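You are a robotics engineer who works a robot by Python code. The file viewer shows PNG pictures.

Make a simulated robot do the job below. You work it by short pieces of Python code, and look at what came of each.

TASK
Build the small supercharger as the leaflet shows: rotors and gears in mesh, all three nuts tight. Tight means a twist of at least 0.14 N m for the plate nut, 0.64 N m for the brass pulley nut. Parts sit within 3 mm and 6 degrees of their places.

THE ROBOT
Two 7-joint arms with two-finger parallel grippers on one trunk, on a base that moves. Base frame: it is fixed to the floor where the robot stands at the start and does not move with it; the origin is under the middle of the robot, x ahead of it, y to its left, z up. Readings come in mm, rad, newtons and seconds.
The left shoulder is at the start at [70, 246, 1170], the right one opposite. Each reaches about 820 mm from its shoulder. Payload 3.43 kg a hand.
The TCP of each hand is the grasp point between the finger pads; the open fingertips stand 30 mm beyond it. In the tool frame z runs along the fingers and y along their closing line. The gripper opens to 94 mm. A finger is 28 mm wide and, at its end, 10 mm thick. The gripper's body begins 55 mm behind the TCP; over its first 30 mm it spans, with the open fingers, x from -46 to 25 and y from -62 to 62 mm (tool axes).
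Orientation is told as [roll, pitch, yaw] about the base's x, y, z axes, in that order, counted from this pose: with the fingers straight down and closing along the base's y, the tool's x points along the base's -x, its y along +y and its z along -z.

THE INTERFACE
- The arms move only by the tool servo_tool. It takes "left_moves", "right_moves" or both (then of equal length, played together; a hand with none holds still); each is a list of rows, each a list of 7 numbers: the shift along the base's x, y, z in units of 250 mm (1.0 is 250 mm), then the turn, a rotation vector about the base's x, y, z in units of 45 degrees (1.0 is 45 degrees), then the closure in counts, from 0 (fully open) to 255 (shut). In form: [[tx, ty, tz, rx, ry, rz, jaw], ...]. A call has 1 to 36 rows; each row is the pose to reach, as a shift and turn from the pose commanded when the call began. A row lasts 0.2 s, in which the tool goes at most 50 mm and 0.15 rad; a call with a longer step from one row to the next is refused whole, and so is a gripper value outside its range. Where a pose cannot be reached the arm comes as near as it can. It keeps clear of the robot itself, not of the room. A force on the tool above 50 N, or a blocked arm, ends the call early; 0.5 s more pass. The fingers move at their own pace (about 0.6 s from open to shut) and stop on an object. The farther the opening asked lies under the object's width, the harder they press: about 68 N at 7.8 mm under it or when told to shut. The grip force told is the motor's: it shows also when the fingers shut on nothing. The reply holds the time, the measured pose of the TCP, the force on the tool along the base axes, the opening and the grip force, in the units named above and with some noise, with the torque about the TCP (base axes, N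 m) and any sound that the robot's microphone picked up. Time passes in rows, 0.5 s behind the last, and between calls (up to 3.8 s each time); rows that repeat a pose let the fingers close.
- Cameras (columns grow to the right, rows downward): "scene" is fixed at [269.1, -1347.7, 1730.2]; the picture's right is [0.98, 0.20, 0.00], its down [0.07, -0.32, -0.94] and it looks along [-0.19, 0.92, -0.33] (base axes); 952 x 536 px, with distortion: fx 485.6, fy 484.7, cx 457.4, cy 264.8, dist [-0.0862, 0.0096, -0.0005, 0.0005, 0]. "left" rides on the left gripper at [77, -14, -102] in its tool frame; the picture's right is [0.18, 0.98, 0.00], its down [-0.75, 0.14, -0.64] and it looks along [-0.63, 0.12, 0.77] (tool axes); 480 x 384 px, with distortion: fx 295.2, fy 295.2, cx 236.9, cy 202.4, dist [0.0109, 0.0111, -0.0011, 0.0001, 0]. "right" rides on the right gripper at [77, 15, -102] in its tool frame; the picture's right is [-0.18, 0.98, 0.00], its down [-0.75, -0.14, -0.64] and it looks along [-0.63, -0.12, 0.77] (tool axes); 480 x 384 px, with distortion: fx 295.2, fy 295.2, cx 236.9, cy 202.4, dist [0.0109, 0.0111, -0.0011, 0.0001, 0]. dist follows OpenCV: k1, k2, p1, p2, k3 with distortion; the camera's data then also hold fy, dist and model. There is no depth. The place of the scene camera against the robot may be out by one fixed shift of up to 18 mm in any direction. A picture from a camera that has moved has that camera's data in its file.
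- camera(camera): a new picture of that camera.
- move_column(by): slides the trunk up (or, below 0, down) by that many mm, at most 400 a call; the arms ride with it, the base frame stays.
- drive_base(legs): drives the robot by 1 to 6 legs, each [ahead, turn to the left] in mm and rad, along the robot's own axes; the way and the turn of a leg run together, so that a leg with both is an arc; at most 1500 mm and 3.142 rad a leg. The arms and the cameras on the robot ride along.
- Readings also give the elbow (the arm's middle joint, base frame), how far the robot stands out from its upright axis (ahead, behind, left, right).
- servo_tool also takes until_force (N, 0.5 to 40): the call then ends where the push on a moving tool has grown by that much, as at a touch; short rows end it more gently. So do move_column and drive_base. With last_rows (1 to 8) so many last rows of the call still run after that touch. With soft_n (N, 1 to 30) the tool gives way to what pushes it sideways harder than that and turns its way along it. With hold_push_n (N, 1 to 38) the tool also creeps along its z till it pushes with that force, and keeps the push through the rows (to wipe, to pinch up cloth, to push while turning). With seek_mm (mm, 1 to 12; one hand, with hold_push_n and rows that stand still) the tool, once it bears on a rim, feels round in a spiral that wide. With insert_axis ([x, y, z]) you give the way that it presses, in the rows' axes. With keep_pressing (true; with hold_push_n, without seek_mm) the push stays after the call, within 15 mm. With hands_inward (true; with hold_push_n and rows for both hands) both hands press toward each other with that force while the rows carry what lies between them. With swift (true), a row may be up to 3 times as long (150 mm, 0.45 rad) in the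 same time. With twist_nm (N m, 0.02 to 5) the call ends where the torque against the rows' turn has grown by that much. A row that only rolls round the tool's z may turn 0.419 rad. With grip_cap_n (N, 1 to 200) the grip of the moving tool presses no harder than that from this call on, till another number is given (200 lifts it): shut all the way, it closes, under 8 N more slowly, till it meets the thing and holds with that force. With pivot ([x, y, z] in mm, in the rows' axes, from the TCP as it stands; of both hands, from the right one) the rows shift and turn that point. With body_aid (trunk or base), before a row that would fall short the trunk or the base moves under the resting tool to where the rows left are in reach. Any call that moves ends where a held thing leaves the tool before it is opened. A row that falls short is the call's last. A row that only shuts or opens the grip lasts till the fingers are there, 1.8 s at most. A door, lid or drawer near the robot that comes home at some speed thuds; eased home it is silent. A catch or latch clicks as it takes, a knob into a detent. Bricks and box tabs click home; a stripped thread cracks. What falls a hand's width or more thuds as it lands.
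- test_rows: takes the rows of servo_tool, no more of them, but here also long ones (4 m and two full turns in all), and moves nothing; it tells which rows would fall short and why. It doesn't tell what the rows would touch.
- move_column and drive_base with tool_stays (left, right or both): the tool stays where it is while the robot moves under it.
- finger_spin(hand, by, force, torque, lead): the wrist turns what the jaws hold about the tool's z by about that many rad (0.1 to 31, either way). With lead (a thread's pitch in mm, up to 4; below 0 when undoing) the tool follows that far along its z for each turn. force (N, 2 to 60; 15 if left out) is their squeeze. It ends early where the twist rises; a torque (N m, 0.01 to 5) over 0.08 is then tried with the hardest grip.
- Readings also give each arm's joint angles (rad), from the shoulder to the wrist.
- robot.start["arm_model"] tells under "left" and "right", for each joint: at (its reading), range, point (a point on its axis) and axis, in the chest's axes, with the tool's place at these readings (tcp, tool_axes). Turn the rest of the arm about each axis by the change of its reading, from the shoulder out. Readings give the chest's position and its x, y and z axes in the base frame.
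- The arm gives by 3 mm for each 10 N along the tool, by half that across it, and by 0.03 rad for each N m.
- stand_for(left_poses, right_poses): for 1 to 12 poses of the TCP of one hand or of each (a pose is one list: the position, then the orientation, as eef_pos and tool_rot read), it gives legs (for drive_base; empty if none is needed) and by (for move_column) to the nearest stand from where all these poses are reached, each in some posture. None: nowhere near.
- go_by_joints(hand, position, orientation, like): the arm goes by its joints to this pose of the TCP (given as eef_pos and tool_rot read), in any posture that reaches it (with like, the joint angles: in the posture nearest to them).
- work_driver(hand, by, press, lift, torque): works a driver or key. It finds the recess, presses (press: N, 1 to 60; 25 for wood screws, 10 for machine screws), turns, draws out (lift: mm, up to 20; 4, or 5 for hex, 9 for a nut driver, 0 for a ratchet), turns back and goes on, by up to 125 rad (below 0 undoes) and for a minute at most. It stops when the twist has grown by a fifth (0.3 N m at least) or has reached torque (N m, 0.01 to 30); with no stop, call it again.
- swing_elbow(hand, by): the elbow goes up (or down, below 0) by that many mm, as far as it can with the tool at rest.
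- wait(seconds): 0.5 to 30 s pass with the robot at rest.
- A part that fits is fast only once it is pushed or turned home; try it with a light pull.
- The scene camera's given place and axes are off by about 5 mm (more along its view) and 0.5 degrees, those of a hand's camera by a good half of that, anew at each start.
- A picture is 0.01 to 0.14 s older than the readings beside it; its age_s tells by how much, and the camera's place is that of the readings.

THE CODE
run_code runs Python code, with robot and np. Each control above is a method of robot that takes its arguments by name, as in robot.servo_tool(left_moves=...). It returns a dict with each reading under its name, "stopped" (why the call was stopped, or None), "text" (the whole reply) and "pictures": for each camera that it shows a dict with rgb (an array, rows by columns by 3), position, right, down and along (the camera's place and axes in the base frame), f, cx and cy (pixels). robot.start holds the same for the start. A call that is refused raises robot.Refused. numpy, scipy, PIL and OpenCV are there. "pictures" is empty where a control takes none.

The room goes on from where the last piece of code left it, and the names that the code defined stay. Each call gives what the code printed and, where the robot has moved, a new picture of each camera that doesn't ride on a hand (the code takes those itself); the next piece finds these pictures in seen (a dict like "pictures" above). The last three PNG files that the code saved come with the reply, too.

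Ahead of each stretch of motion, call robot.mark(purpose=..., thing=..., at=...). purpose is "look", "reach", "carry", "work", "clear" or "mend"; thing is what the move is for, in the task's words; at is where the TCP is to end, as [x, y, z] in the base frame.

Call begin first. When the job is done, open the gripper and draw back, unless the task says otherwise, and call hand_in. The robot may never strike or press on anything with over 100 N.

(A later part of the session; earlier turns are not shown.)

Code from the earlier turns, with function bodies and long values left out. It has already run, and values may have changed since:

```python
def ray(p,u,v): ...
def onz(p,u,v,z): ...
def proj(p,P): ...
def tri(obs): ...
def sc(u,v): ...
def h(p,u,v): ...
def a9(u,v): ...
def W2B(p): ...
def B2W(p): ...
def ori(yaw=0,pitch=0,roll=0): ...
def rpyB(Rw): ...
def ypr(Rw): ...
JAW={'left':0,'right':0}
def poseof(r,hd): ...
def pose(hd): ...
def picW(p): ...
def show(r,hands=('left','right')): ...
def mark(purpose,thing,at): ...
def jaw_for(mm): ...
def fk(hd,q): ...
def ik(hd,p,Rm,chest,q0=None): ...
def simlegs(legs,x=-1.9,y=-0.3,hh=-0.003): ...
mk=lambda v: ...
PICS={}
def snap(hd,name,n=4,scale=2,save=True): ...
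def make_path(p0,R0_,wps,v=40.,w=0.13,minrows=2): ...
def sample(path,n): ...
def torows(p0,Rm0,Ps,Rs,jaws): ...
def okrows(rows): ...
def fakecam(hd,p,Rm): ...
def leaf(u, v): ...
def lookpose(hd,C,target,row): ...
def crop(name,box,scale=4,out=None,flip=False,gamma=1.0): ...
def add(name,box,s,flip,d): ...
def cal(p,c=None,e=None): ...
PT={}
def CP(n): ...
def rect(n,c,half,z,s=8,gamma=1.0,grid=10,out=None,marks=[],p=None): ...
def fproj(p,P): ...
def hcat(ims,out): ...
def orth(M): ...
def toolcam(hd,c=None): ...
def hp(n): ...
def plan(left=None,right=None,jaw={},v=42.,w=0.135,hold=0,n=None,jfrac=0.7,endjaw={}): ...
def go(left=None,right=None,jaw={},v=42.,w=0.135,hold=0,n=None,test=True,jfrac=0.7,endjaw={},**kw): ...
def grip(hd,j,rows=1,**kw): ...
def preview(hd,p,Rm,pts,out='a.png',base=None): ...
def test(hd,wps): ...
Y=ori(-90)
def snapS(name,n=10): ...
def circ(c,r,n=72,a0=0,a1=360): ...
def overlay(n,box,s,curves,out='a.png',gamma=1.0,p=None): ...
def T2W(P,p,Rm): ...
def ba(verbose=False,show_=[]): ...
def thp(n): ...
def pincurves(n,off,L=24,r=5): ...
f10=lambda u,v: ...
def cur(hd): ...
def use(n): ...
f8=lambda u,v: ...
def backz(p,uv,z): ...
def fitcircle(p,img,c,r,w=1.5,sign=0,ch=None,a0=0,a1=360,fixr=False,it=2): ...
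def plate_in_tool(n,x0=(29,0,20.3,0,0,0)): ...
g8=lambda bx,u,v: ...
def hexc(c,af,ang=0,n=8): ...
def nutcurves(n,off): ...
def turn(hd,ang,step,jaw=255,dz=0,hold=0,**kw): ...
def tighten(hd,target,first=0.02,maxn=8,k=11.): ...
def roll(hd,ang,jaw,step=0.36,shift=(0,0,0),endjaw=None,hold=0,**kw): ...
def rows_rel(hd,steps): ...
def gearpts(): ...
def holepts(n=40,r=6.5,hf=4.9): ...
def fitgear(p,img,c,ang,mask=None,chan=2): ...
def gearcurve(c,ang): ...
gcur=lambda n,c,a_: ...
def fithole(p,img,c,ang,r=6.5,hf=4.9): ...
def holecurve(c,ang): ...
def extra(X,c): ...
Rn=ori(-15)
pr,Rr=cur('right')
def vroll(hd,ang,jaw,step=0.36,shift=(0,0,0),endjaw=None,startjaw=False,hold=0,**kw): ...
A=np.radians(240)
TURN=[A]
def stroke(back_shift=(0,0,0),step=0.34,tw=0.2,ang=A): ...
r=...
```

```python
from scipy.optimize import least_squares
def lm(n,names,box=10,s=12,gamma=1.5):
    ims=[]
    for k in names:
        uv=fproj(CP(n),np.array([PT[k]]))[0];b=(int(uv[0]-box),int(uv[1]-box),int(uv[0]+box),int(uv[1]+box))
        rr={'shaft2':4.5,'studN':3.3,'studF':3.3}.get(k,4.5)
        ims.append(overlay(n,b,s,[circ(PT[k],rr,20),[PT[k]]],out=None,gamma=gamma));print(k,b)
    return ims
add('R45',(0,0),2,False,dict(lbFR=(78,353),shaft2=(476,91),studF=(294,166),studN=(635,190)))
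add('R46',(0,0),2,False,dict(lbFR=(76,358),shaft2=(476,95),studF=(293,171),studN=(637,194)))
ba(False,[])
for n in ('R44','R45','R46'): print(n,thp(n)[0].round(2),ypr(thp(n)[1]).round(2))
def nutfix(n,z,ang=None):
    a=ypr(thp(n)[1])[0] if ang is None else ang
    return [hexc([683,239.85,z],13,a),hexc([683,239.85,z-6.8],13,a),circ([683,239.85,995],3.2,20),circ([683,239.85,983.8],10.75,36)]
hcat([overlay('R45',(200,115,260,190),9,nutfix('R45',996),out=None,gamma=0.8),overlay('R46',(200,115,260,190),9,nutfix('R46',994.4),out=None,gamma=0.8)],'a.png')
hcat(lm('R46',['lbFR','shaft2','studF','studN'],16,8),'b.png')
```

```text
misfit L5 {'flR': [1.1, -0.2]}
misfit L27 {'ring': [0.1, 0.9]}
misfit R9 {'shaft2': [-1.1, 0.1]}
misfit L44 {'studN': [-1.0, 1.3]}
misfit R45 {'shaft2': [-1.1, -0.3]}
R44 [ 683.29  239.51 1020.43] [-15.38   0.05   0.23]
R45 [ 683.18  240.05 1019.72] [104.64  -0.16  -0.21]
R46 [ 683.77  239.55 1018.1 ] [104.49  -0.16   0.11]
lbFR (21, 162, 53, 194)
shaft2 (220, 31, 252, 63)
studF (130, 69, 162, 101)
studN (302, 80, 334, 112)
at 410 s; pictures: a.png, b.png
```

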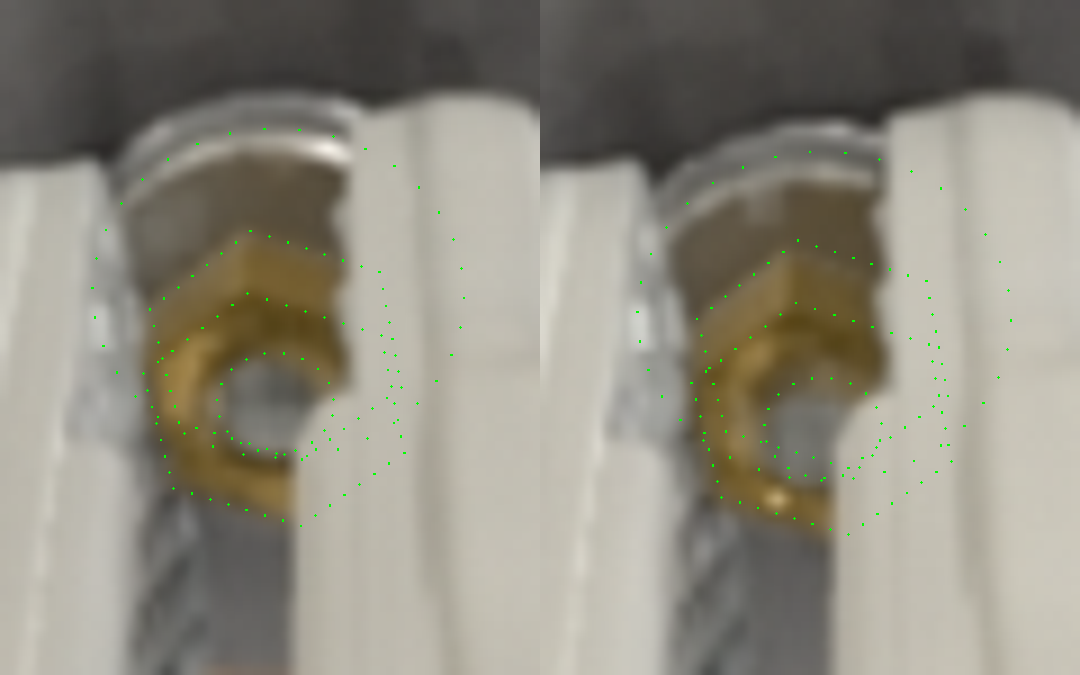

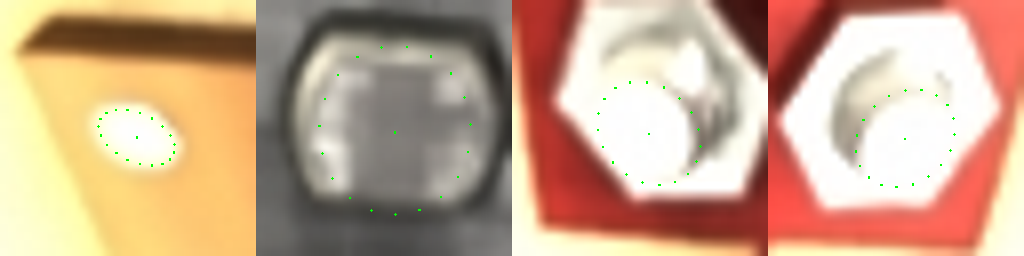

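```python
r=stroke((-0.5,0.3,0.8))
for i in range(2):
    if r['stopped']: break
    r=stroke()
snap('right','R47',save=False)
overlay('R47',(200,115,260,190),9,nutcurves('R47',np.array([0,0,24.3])),out='a.png',gamma=0.8)
crop('R47',(0,0,480,384),2,out='b.png',gamma=1.5)
```

```text
t 414.3 stopped: None
  right [ 681.2  240.3 1019.2] ypr [-15.2  -0.    0.1] F [-0.9 -1.7 -0.6] T [-0.03  0.01  0.06] open 11.8 grip 67.6 q [ 1.89  0.24  1.35  1.75  1.35  1.66 -1.9 ]
  > right joints allow a turn about the tool's z of: [5.76, -1.047]
t 417.6 stopped: None
  right [ 682.4  238.5 1016.4] ypr [104.5  -0.3  -0.3] F [ 2.  -3.3  0.1] T [-0.23  0.01 -0.01] open 11.8 grip 67.6 q [1.55 0.26 1.65 1.76 0.88 2.03 2.15]
  > right joints allow a turn about the tool's z of: [1.571, -5.236]
t 421.9 stopped: None
  right [ 681.5  240.4 1019.3] ypr [-15.2  -0.   -0.3] F [-0.8 -1.7 -0.2] T [ 0.03  0.   -0.01] open 11.8 grip 68.2 q [ 1.88  0.23  1.34  1.75  1.35  1.65 -1.9 ]
  > right joints allow a turn about the tool's z of: [5.76, -1.047]
t 425.2 stopped: None
  right [ 682.8  239.3 1017.2] ypr [104.6  -0.5  -0.3] F [ 2.6 -4.5  1.2] T [-0.21 -0.08  0.01] open 11.7 grip 67.5 q [1.55 0.26 1.65 1.76 0.88 2.02 2.15]
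  > right joints allow a turn about the tool's z of: [1.571, -5.236]
t 429.5 stopped: None
  right [ 681.6  239.8 1017.3] ypr [-15.3  -0.1   0.2] F [ 0.  -1.5 -0.1] T [0.03 0.   0.04] open 12.0 grip 68.1 q [ 1.87  0.24  1.34  1.76  1.35  1.64 -1.89]
  > right joints allow a turn about the tool's z of: [5.76, -1.047]
t 433.0 stopped: stopped in row 14 (right hand): the torque grew by the amount asked; the commanded pose is now the measured one
  right [ 683.5  239.5 1016.6] ypr [108.9  -0.3  -0.1] F [-0.5 -1.4  2. ] T [-0.06  0.05  0.09] open 12.1 grip 68.0 q [1.55 0.26 1.63 1.75 0.89 2.   2.09]
  > right joints allow a turn about the tool's z of: [1.571, -5.236]
  > stopped in row 14 (right hand): the torque grew by the amount asked; the commanded pose is now the measured one
at 433 s; pictures: scene, a.png, b.png
```

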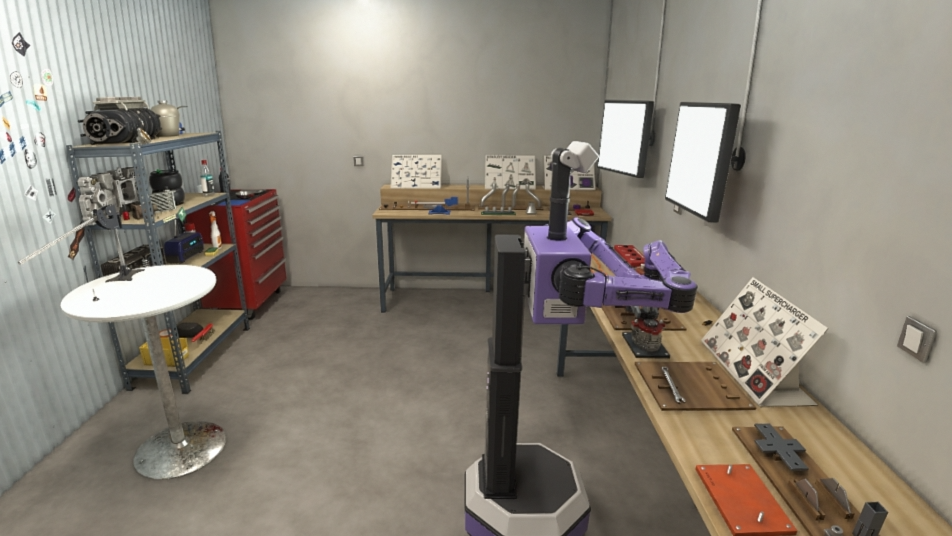

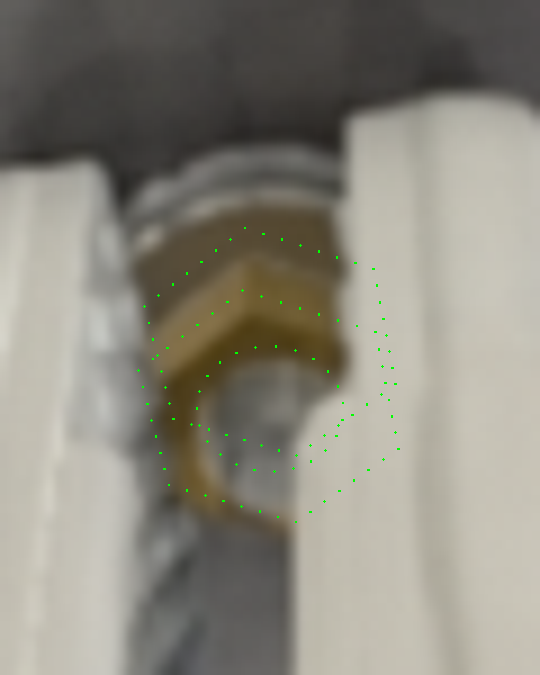

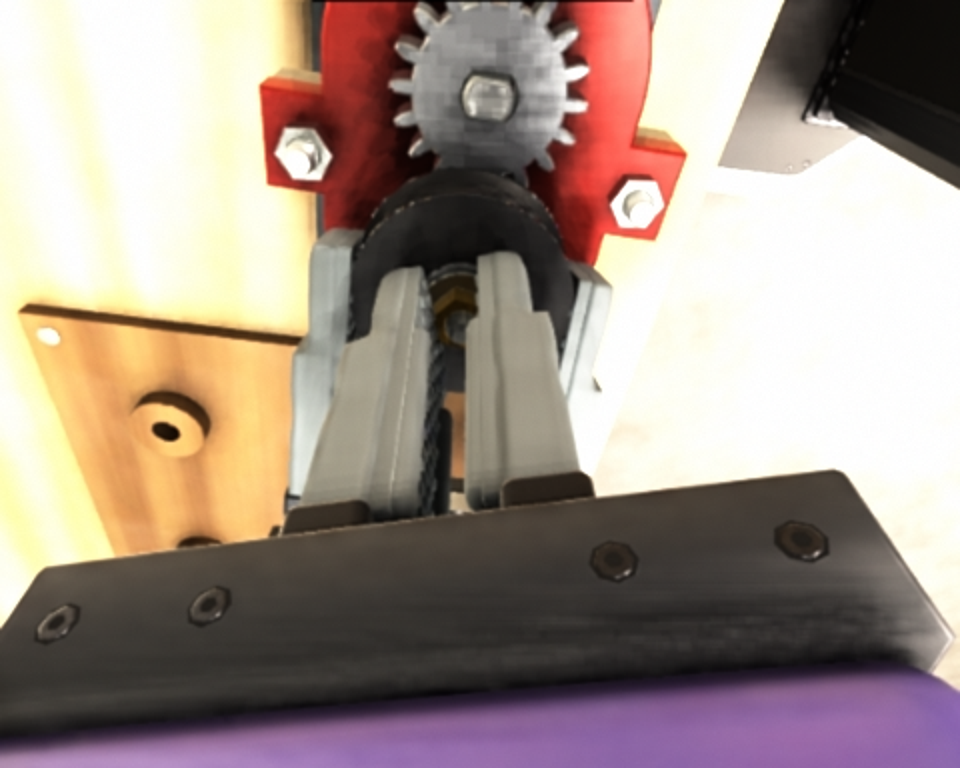

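```python
show(r,['left'])
add('R47',(0,0),2,False,dict(lbFR=(49,336),shaft2=(489,103),studF=(298,162),studN=(640,209)))
ba(False,[])
print(thp('R47')[0].round(2),ypr(thp('R47')[1]).round(2))
hcat([overlay('R47',(200,115,260,190),9,nutfix('R47',z),out=None,gamma=0.7) for z in (991,992.2)],'a.png')
hcat(lm('R47',['lbFR','shaft2','studF','studN'],16,8),'b.png')
snap('left','L47')
```

```text
t 433.0 stopped: stopped in row 14 (right hand): the torque grew by the amount asked; the commanded pose is now the measured one
  left [683.8 261.1 974.6] ypr [-90.2  75.2  -0.2] F [ 1.6 -0.8  1.2] T [-0.07  0.01 -0.12] open 55.8 grip 67.7 q [ 1.5   1.05  1.14  2.01  0.1  -0.66 -1.79]
  > right joints allow a turn about the tool's z of: [1.571, -5.236]
  > stopped in row 14 (right hand): the torque grew by the amount asked; the commanded pose is now the measured one
misfit L5 {'flR': [1.1, -0.2]}
misfit L27 {'ring': [0.1, 1.0]}
misfit R9 {'shaft2': [-1.0, 0.0]}
misfit L44 {'studN': [-0.9, 1.3]}
misfit R45 {'shaft2': [-1.0, -0.2]}
misfit R47 {'shaft2': [-0.4, -1.1], 'studN': [0.3, 1.1]}
[ 683.82  239.17 1016.91] [108.76  -0.24   0.05]
lbFR (7, 151, 39, 183)
shaft2 (227, 34, 259, 66)
studF (133, 64, 165, 96)
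studN (304, 89, 336, 121)
at 433 s; pictures: a.png, b.png, L47.png
```

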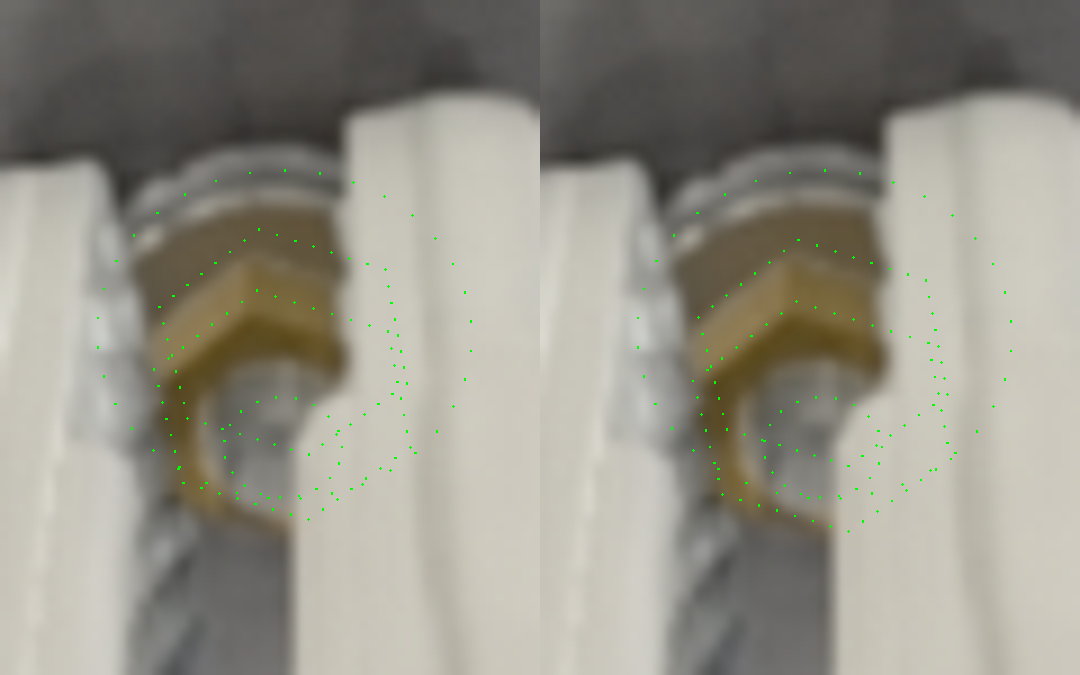

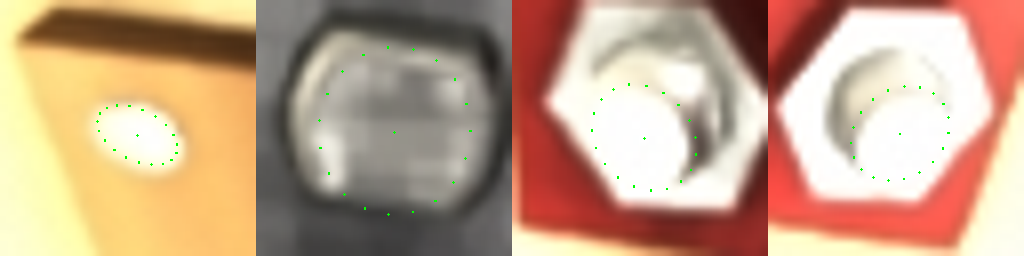

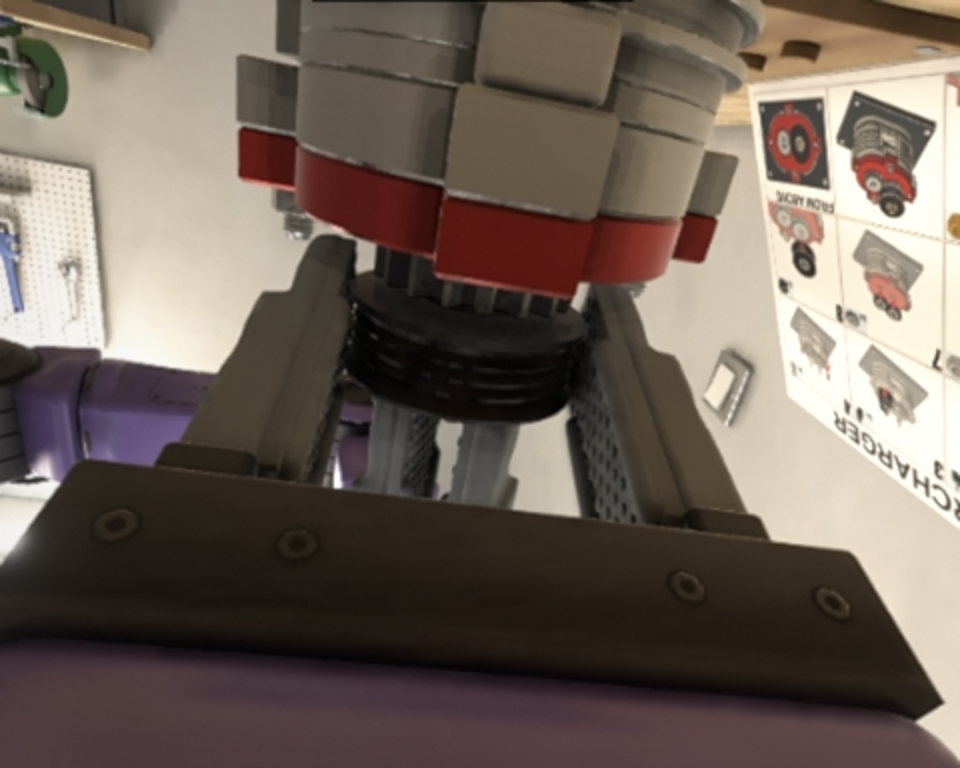

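```python
mark('work','brass pulley nut',(683,239.8,1016.5))
r=vroll('right',0.18,255,step=0.04,hold=2,twist_nm=0.75)
show(r,['left']);print(r['right_ft_torque'],r['left_ft_torque'])
```

```text
t 435.9 stopped: None
  right [ 683.   239.5 1016.6] ypr [99.5 -0.5  0. ] F [ 0.3 -2.9  1.2] T [-0.01  0.17  0.5 ] open 12.0 grip 67.4 q [1.53 0.26 1.65 1.75 0.87 2.03 2.24]
  > right joints allow a turn about the tool's z of: [1.396, -5.411]
t 435.9 stopped: None
  left [683.9 261.  974.6] ypr [-91.1  75.3   0.1] F [ 1.1 -1.6  1.5] T [-0.04 -0.06 -0.5 ] open 55.8 grip 66.8 q [ 1.51  1.05  1.14  2.    0.11 -0.68 -1.78]
  > right joints allow a turn about the tool's z of: [1.396, -5.411]
[-0.04, 0.17, 0.5] [-0.03, -0.07, -0.5]
at 436 s; pictures: scene
```

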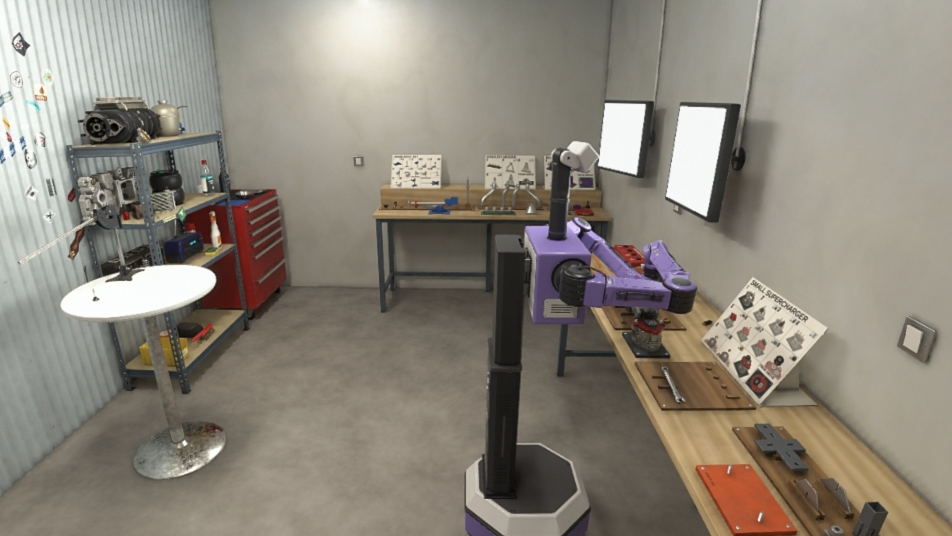

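```python
snap('right','R48',save=False)
r=vroll('right',0.14,255,step=0.035,hold=2,twist_nm=0.5)
show(r,['left']);print(r['right_ft_torque'],r['left_ft_torque'])
snap('right','R49',save=False)
hcat([overlay(n,(200,115,260,190),6,nutcurves(n,np.array([-1.5,0,24.3])),out=None,gamma=0.7) for n in ('R47','R48','R49')],'a.png')
crop('R49',(0,0,480,384),2,out='b.png',gamma=1.5)
```

```text
t 437.6 stopped: None
  right [ 683.1  239.6 1016.6] ypr [91.8 -0.3  0. ] F [-0.2  0.5  0.5] T [0.06 0.11 0.51] open 13.1 grip 67.9 q [1.52 0.26 1.66 1.75 0.84 2.05 2.37]
  > right joints allow a turn about the tool's z of: [1.222, -5.585]
t 437.6 stopped: None
  left [684.1 261.1 974.6] ypr [-90.8  75.1  -0.2] F [ 2.  -2.8  1.6] T [-0.07 -0.01 -0.52] open 55.8 grip 68.0 q [ 1.51  1.05  1.14  2.    0.11 -0.68 -1.78]
  > right joints allow a turn about the tool's z of: [1.222, -5.585]
[0.04, 0.12, 0.51] [-0.07, -0.02, -0.52]
at 438 s; pictures: scene, a.png, b.png
```

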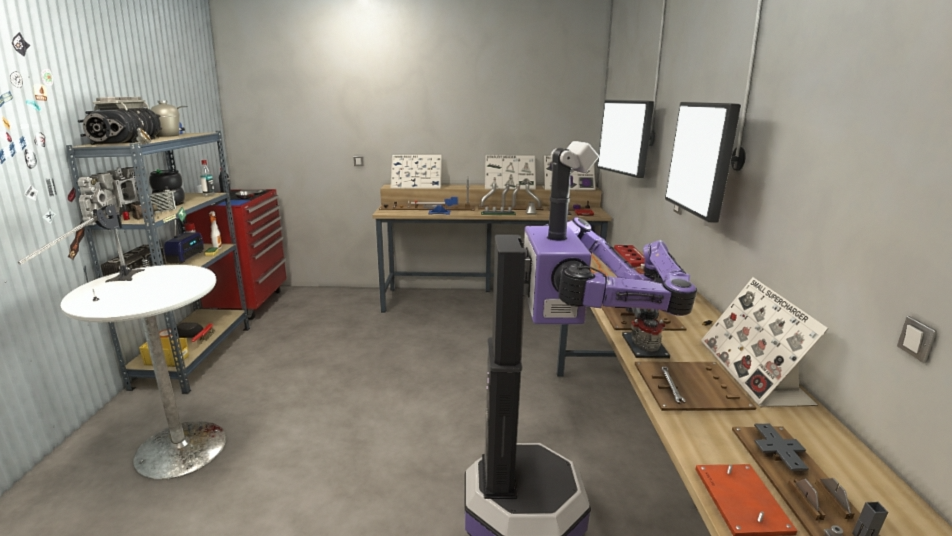

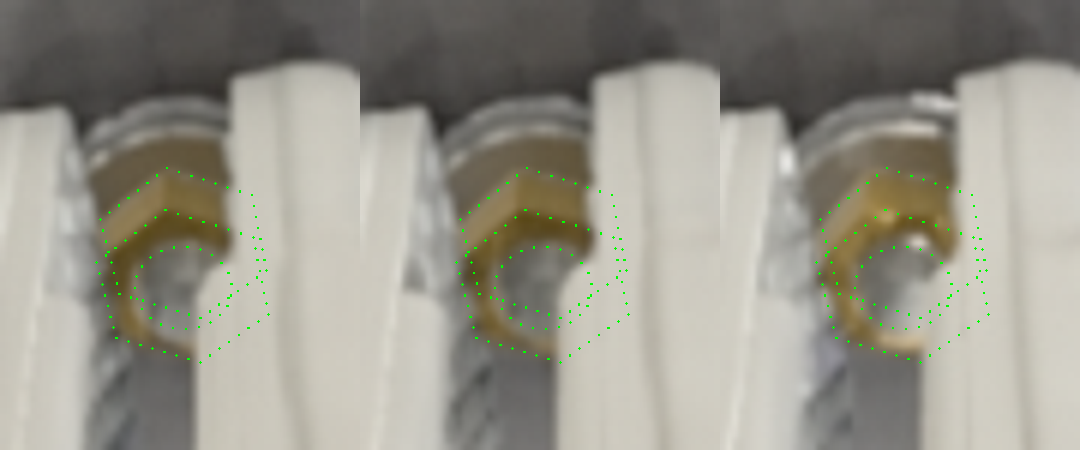

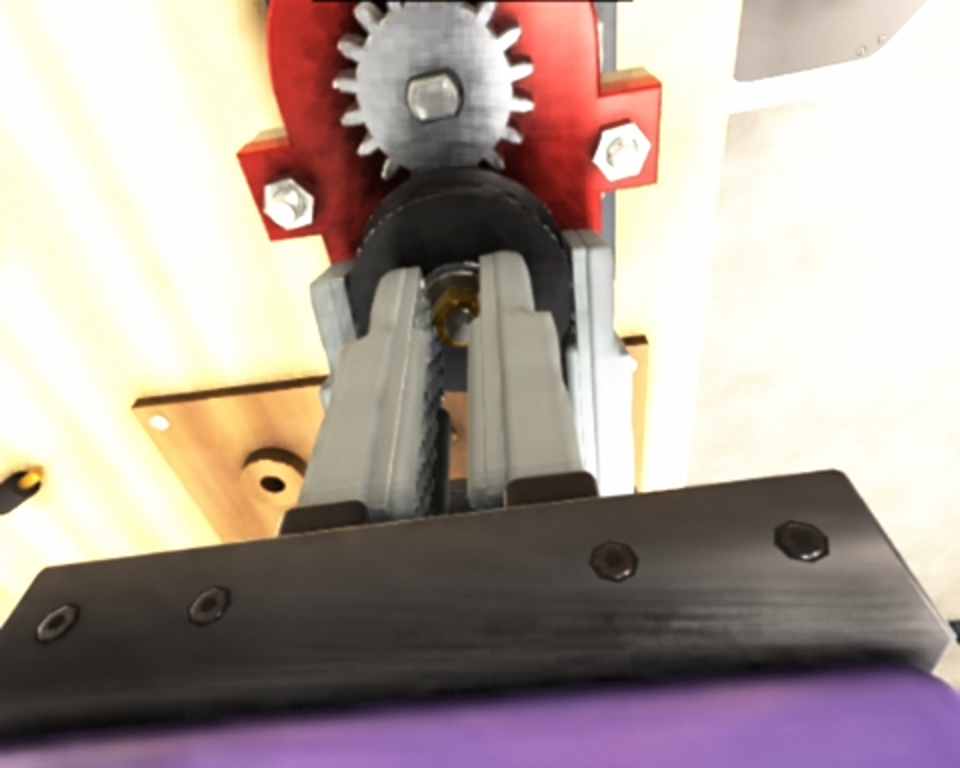

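```python
res=[]
for n,p in PICS.items():
    if not p.get('hand') or n in('_c','tmp'): continue
    try: c_=CP(n)
    except Exception as e: continue
    P=np.array([[673,0,885],[673,-75,885],[673,-150,885.]])
    uv=fproj(c_,P);d=(P-c_['position'])@c_['along']
    ok=(uv[:,0]>0)&(uv[:,0]<480)&(uv[:,1]>0)&(uv[:,1]<250)&(d>0)
    if ok.any(): res.append((n,ok.tolist(),np.linalg.norm(P-c_['position'],axis=1).round().tolist(),uv.round().tolist()))
for x in res: print(x)
```

```text
('R1', [True, True, True], [516.0, 549.0, 591.0], [[116.0, 84.0], [70.0, 92.0], [24.0, 99.0]])
('L0', [True, False, False], [629.0, 675.0, 727.0], [[16.0, 174.0], [-31.0, 173.0], [-79.0, 173.0]])
('R0', [True, True, True], [608.0, 606.0, 614.0], [[328.0, 188.0], [291.0, 199.0], [256.0, 209.0]])
('L8', [True, False, False], [428.0, 486.0, 548.0], [[198.0, 241.0], [193.0, 272.0], [189.0, 298.0]])
('L18', [True, False, False], [313.0, 372.0, 436.0], [[199.0, 239.0], [193.0, 280.0], [188.0, 312.0]])
('L27', [True, False, False], [367.0, 424.0, 486.0], [[199.0, 233.0], [193.0, 270.0], [189.0, 300.0]])
('L30', [True, True, True], [583.0, 655.0, 727.0], [[197.0, 169.0], [197.0, 179.0], [196.0, 188.0]])
('L31', [True, True, True], [584.0, 656.0, 728.0], [[197.0, 169.0], [197.0, 180.0], [196.0, 188.0]])
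('L32', [True, True, True], [584.0, 656.0, 728.0], [[198.0, 169.0], [197.0, 180.0], [196.0, 188.0]])
('L33', [True, True, True], [584.0, 655.0, 728.0], [[197.0, 169.0], [197.0, 180.0], [196.0, 188.0]])
('L34', [True, True, True], [584.0, 656.0, 728.0], [[197.0, 169.0], [197.0, 180.0], [196.0, 188.0]])
('R17', [True, False, False], [271.0, 291.0, 328.0], [[50.0, 249.0], [132.0, 291.0], [192.0, 322.0]])
('L35', [True, True, True], [584.0, 655.0, 728.0], [[197.0, 169.0], [197.0, 180.0], [196.0, 188.0]])
('R19', [True, False, False], [351.0, 409.0, 472.0], [[52.0, 217.0], [-0.0, 239.0], [-48.0, 259.0]])
('R20', [True, False, False], [339.0, 398.0, 462.0], [[39.0, 235.0], [-17.0, 258.0], [-67.0, 278.0]])
('R24', [True, False, False], [335.0, 394.0, 458.0], [[36.0, 238.0], [-20.0, 262.0], [-71.0, 283.0]])
('R27', [True, False, False], [218.0, 266.0, 324.0], [[117.0, 210.0], [157.0, 275.0], [183.0, 319.0]])
('L36', [True, True, True], [584.0, 656.0, 728.0], [[197.0, 169.0], [197.0, 180.0], [196.0, 188.0]])
('L37', [True, True, True], [584.0, 655.0, 728.0], [[197.0, 169.0], [197.0, 180.0], [196.0, 188.0]])
('R32', [False, True, False], [110.0, 128.0, 178.0], [[256.0, -124.0], [20.0, 3.0], [-156.0, 86.0]])
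('R35', [False, True, True], [189.0, 190.0, 218.0], [[-103.0, -282.0], [23.0, 39.0], [69.0, 172.0]])
('L38', [True, True, True], [584.0, 655.0, 728.0], [[198.0, 169.0], [197.0, 180.0], [196.0, 188.0]])
('R36', [False, False, True], [148.0, 150.0, 184.0], [[-617.0, -731.0], [-67.0, 65.0], [22.0, 225.0]])
('L45', [True, True, True], [381.0, 456.0, 531.0], [[229.0, 19.0], [228.0, 26.0], [226.0, 31.0]])
('L46', [True, True, True], [382.0, 457.0, 532.0], [[229.0, 19.0], [227.0, 26.0], [226.0, 31.0]])
('R43', [True, False, False], [378.0, 436.0, 498.0], [[14.0, 170.0], [-36.0, 194.0], [-82.0, 216.0]])
('R44', [True, False, False], [367.0, 426.0, 490.0], [[5.0, 183.0], [-47.0, 208.0], [-94.0, 231.0]])
('L47', [True, True, True], [381.0, 456.0, 531.0], [[231.0, 21.0], [230.0, 28.0], [229.0, 32.0]])
at 438 s; pictures: none, as the robot has not moved
```

```python
hcat([rect(n,(672,-75),(60,105),885,s=4,gamma=1.3,grid=20) for n in ('R27','R35')],'a.png')
crop('R32',(0,0,480,384),2,out='b.png',gamma=1.5)
hcat([rect(n,(673,-5),(22,26),885,s=10,gamma=1.5,grid=10) for n in ('R27','L18')],'c.png')
```

```text
at 438 s; pictures: a.png, b.png, c.png
```

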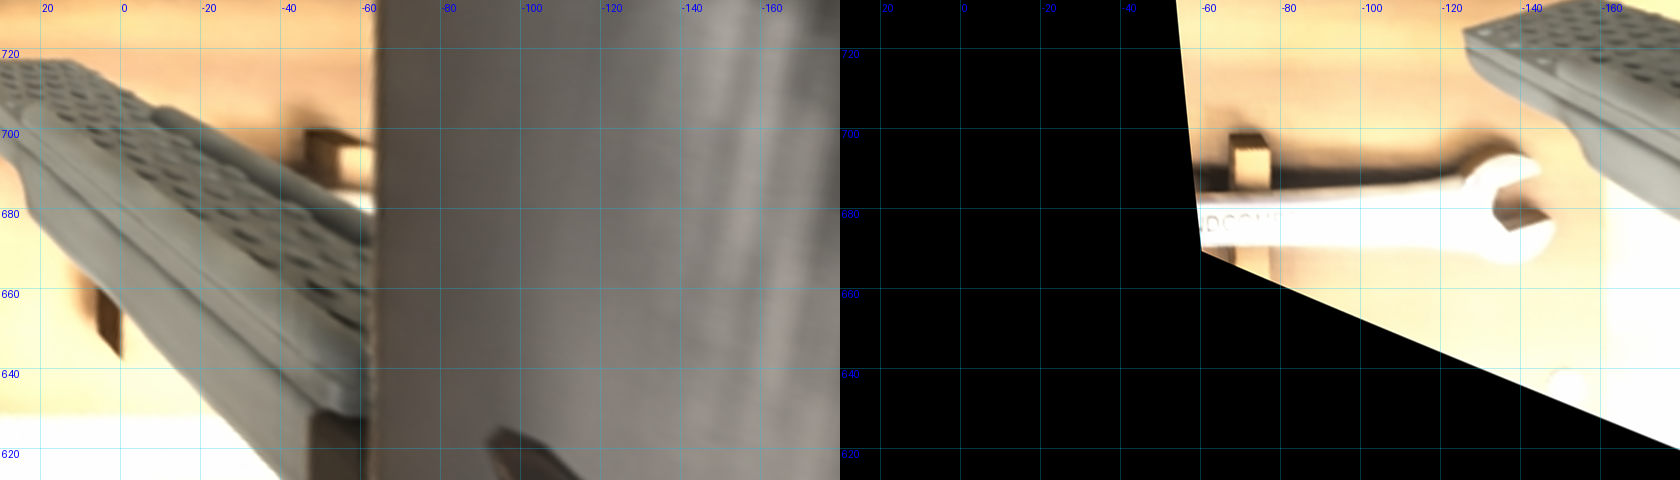

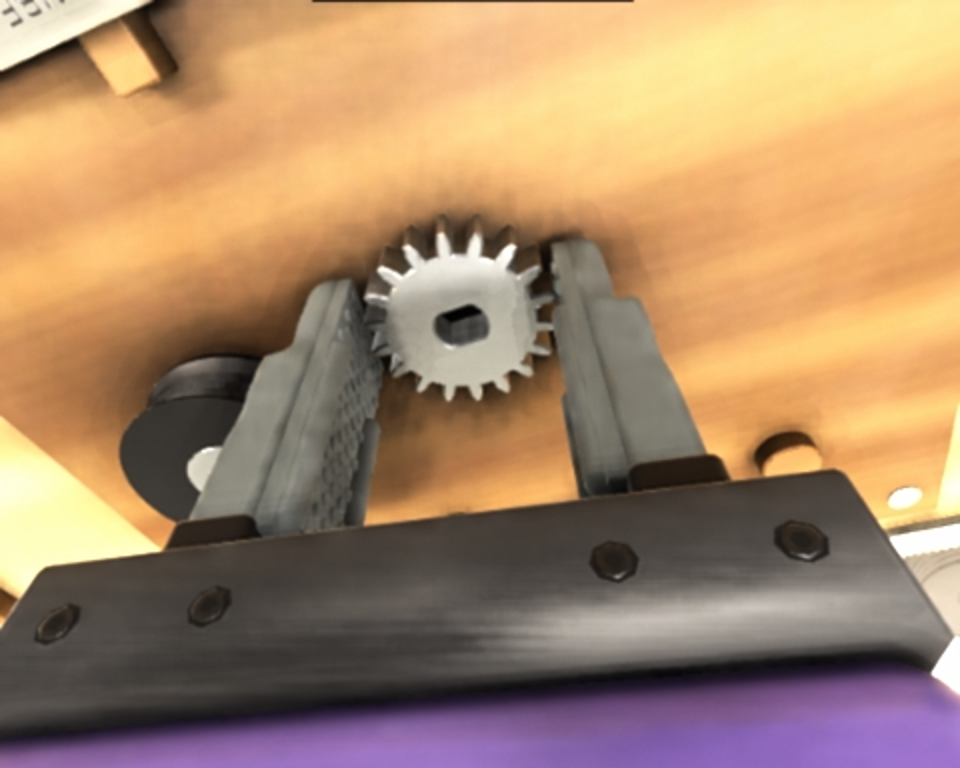

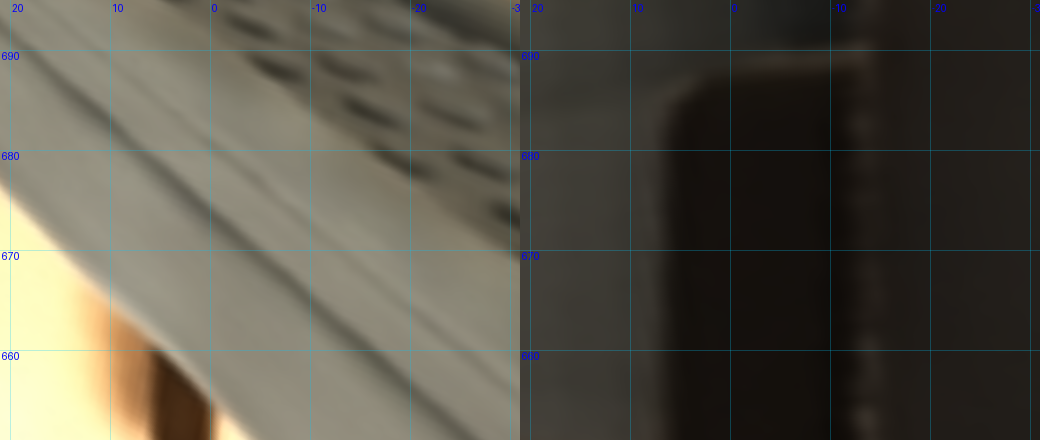

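```python
mark('clear','brass pulley nut',(683,239.8,1050))
r=grip('right',jaw_for(36))
snap('right','R50',n=6,save=False);crop('R50',(0,0,480,384),2,out='b.png',gamma=1.5)
crop('R50',(195,115,265,195),12,out='a.png',gamma=0.9)
show(r,['left'])
```

```text
t 438.4 stopped: None
  right [ 683.   239.5 1016.6] ypr [90.6 -0.3 -0.2] F [ 1.2 -0.9  0.5] T [-0.02 -0.04  0.04] open 35.4 grip 0.1 q [1.51 0.26 1.66 1.76 0.84 2.05 2.39]
  > right joints allow a turn about the tool's z of: [1.222, -5.585]
t 438.4 stopped: None
  left [683.7 261.3 974.6] ypr [-90.1  75.2  -0.1] F [-0.3 -2.   0.8] T [-0.07 -0.01 -0.06] open 55.8 grip 67.9 q [ 1.5   1.06  1.14  2.01  0.1  -0.66 -1.79]
  > right joints allow a turn about the tool's z of: [1.222, -5.585]
at 438 s; pictures: scene, b.png, a.png
```

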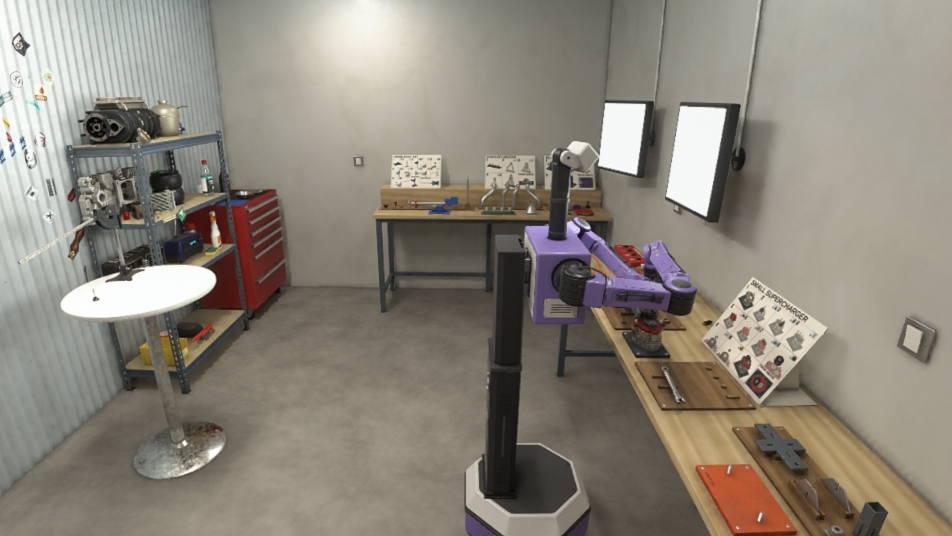

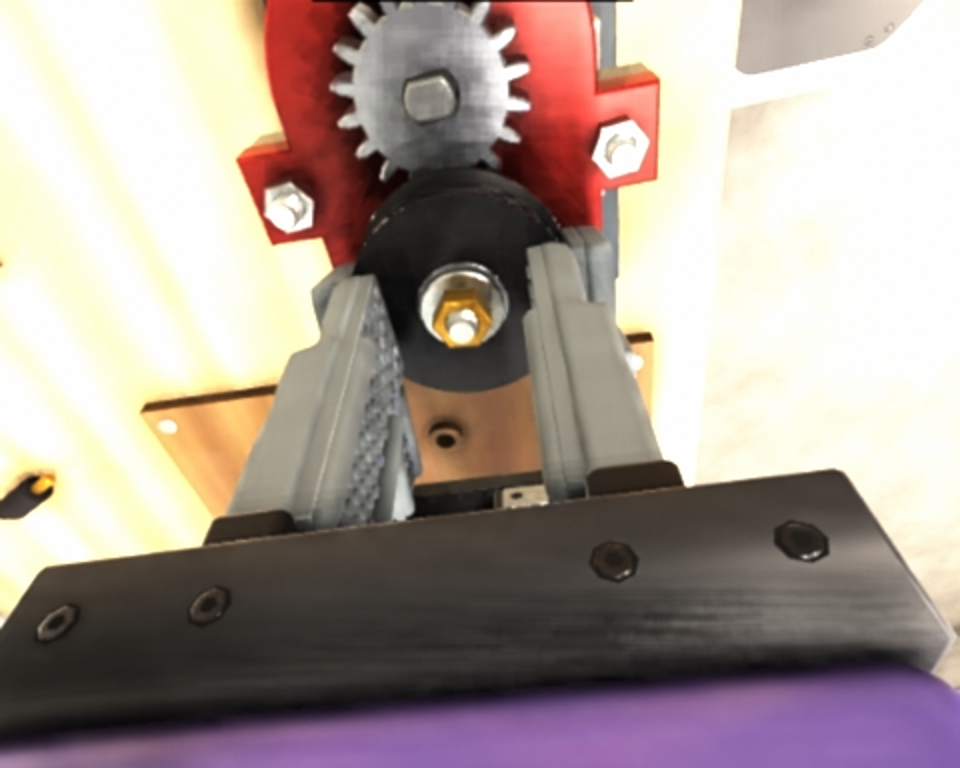

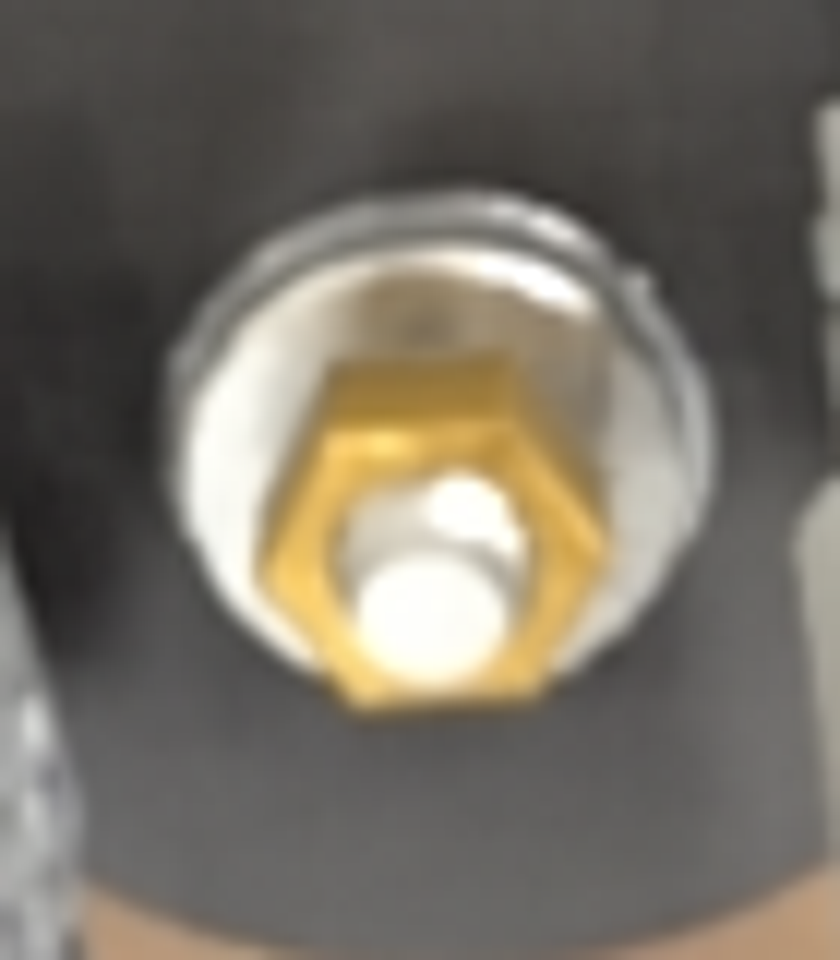

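```python
add('R50',(0,0),2,False,dict(lbFR=(167,427),lbNR=(636,362),shaft2=(428,100),studF=(285,217),studN=(624,155)))
add('R50',(195,115),12,False,dict(shaft=(432,617)))
ba(False,['shaft'])
print(thp('R50')[0].round(2),ypr(thp('R50')[1]).round(2))
def fithex(n,box,s,pts,x0,fixxy=None):
    uv=np.array([(box[0]+(u+.5)/s-.5,box[1]+(v+.5)/s-.5) for u,v in pts]);p=CP(n)
    best=None
    for sg in (1,-1):
        for a0 in range(0,360,60):
            def f(x):
                t=np.radians(x[3]+sg*60*np.arange(6));R=x[4]/np.sqrt(3)
                P=np.stack([x[0]+R*np.cos(t),x[1]+R*np.sin(t),np.full(6,x[2])],1)
                return np.r_[(fproj(p,P)-uv).ravel(),(x[0]-fixxy[0])*5,(x[1]-fixxy[1])*5]
            s_=least_squares(f,[*x0,a0,13])
            if s_.x[4]>0 and (best is None or s_.cost<best.cost): best=s_
    return best.x,best.fun.round(2)
x,f=fithex('R50',(195,115),12,[(325,433),(512,422),(607,552),(545,700),(355,713),(260,577)],[683,239.85,991],(683,239.85));print(x,x[3]%60,f)
overlay('R50',(195,115,265,195),12,nutfix('R50',x[2],x[3]),out='a.png',gamma=0.9)
hcat([overlay(n,(200,115,260,190),7,nutfix(n,x[2],x[3])[:2],out=None,gamma=0.7) for n in ('R47',)]+[overlay(n,(200,115,260,190),7,[],out=None,gamma=0.7) for n in ('R48','R49')],'b.png')
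```

```text
misfit L5 {'flR': [1.1, -0.2]}
misfit L27 {'ring': [0.1, 1.0]}
misfit R9 {'shaft2': [-1.1, 0.1]}
misfit L44 {'studN': [-0.9, 1.3]}
misfit R45 {'shaft2': [-1.1, -0.2]}
misfit R47 {'shaft2': [-0.4, -1.1], 'studN': [0.3, 1.1]}
misfit R50 {'lbNR': [-1.4, 0.0]}
shaft [683.12 240.06 995.2 ] [0.1 0.1 0.4]
[ 683.54  239.54 1015.53] [90.39 -0.36 -0.22]
[683.046 239.84  992.374 294.861  12.95 ] 54.861017027461855 [ 0.07  0.28  0.12  0.05  0.91  0.31 -0.52 -0.5   0.54 -0.55 -0.55  0.4   0.23 -0.05]
at 438 s; pictures: a.png, b.png
```

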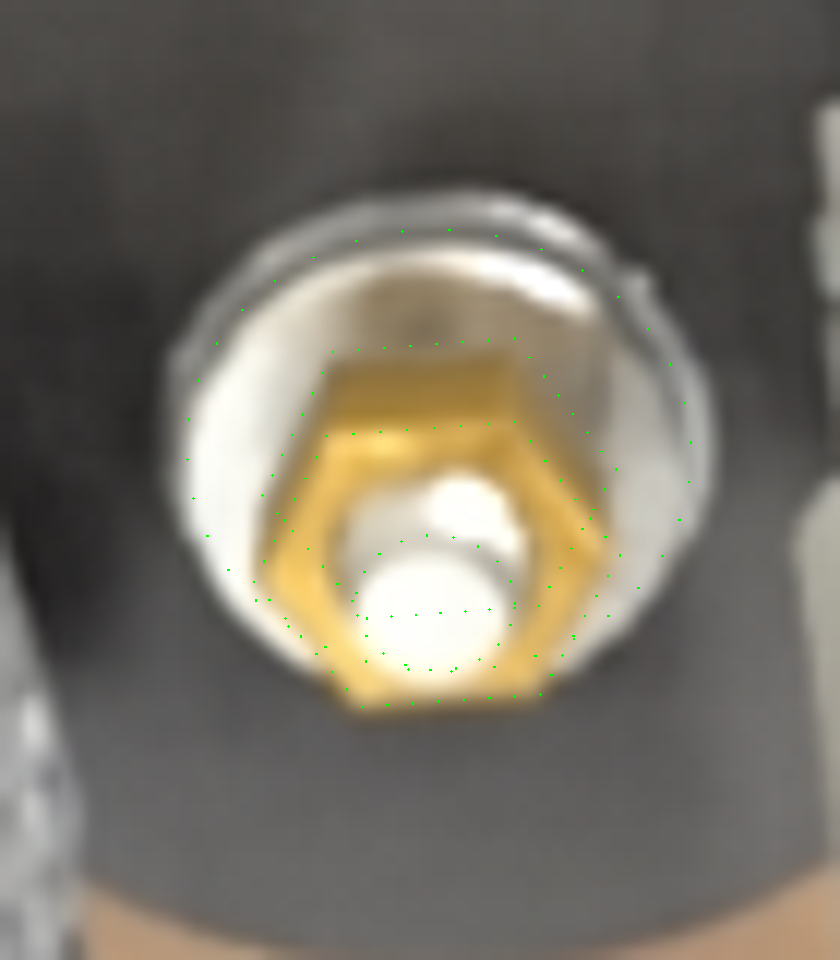

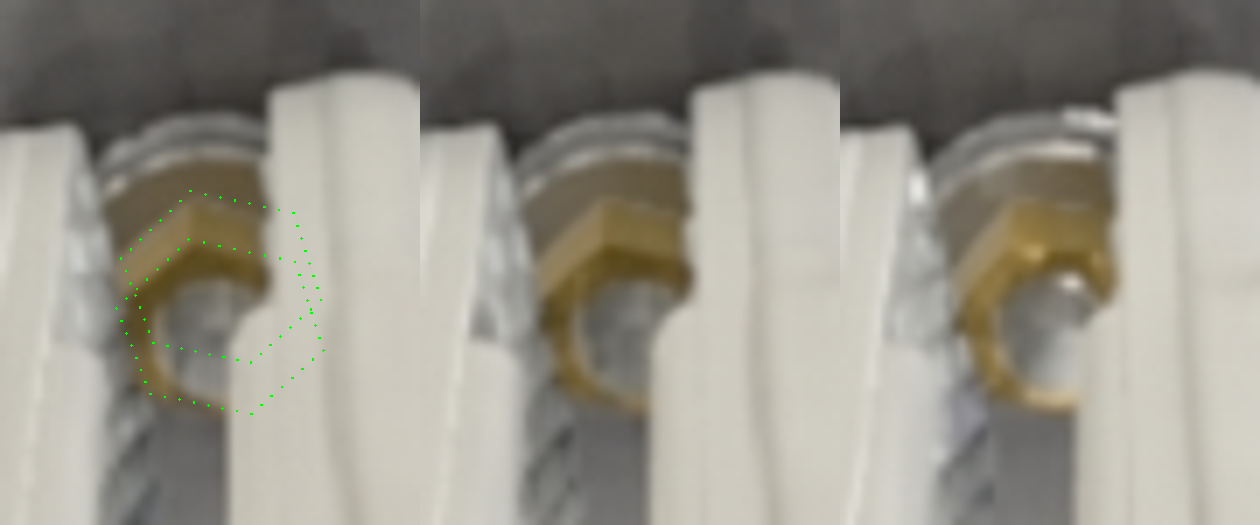

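```python
NUTANG=x[3]%60
pr,Rr=cur('right')
mark('reach','spanner',(674,-45,908))
r=go(right=[(pr+[0,0,25],Rr),((681,215,1058),ori(115)),((678,140,1058),ori(165)),((676,50,1035),ori(-145)),((674,-25,990),ori(-102)),((674,-42,965),Y)],jaw={'right':jaw_for(40)},w=0.145)
snap('right','R51',n=6,save=False);crop('R51',(0,0,480,384),2,out='b.png',gamma=2)
rect('R51',(673,-50),(50,80),885,s=7,gamma=2.5,grid=10,out='a.png')
```

```text
t 443.5 stopped: None
  right [672.4 -43.  965.6] ypr [-90.1  -0.1   0. ] F [-0.1  0.  -0.4] T [ 0.01  0.01 -0.01] open 39.7 grip 0.1 q [ 1.83  1.21  1.19  2.23  1.05  1.68 -1.05]
  > right joints allow a turn about the tool's z of: [4.189, -1.92]
   cam-pose right [673.1 -42.3 965.2] [-90.14  -0.16  -0.03]
at 444 s; pictures: scene, b.png, a.png
```

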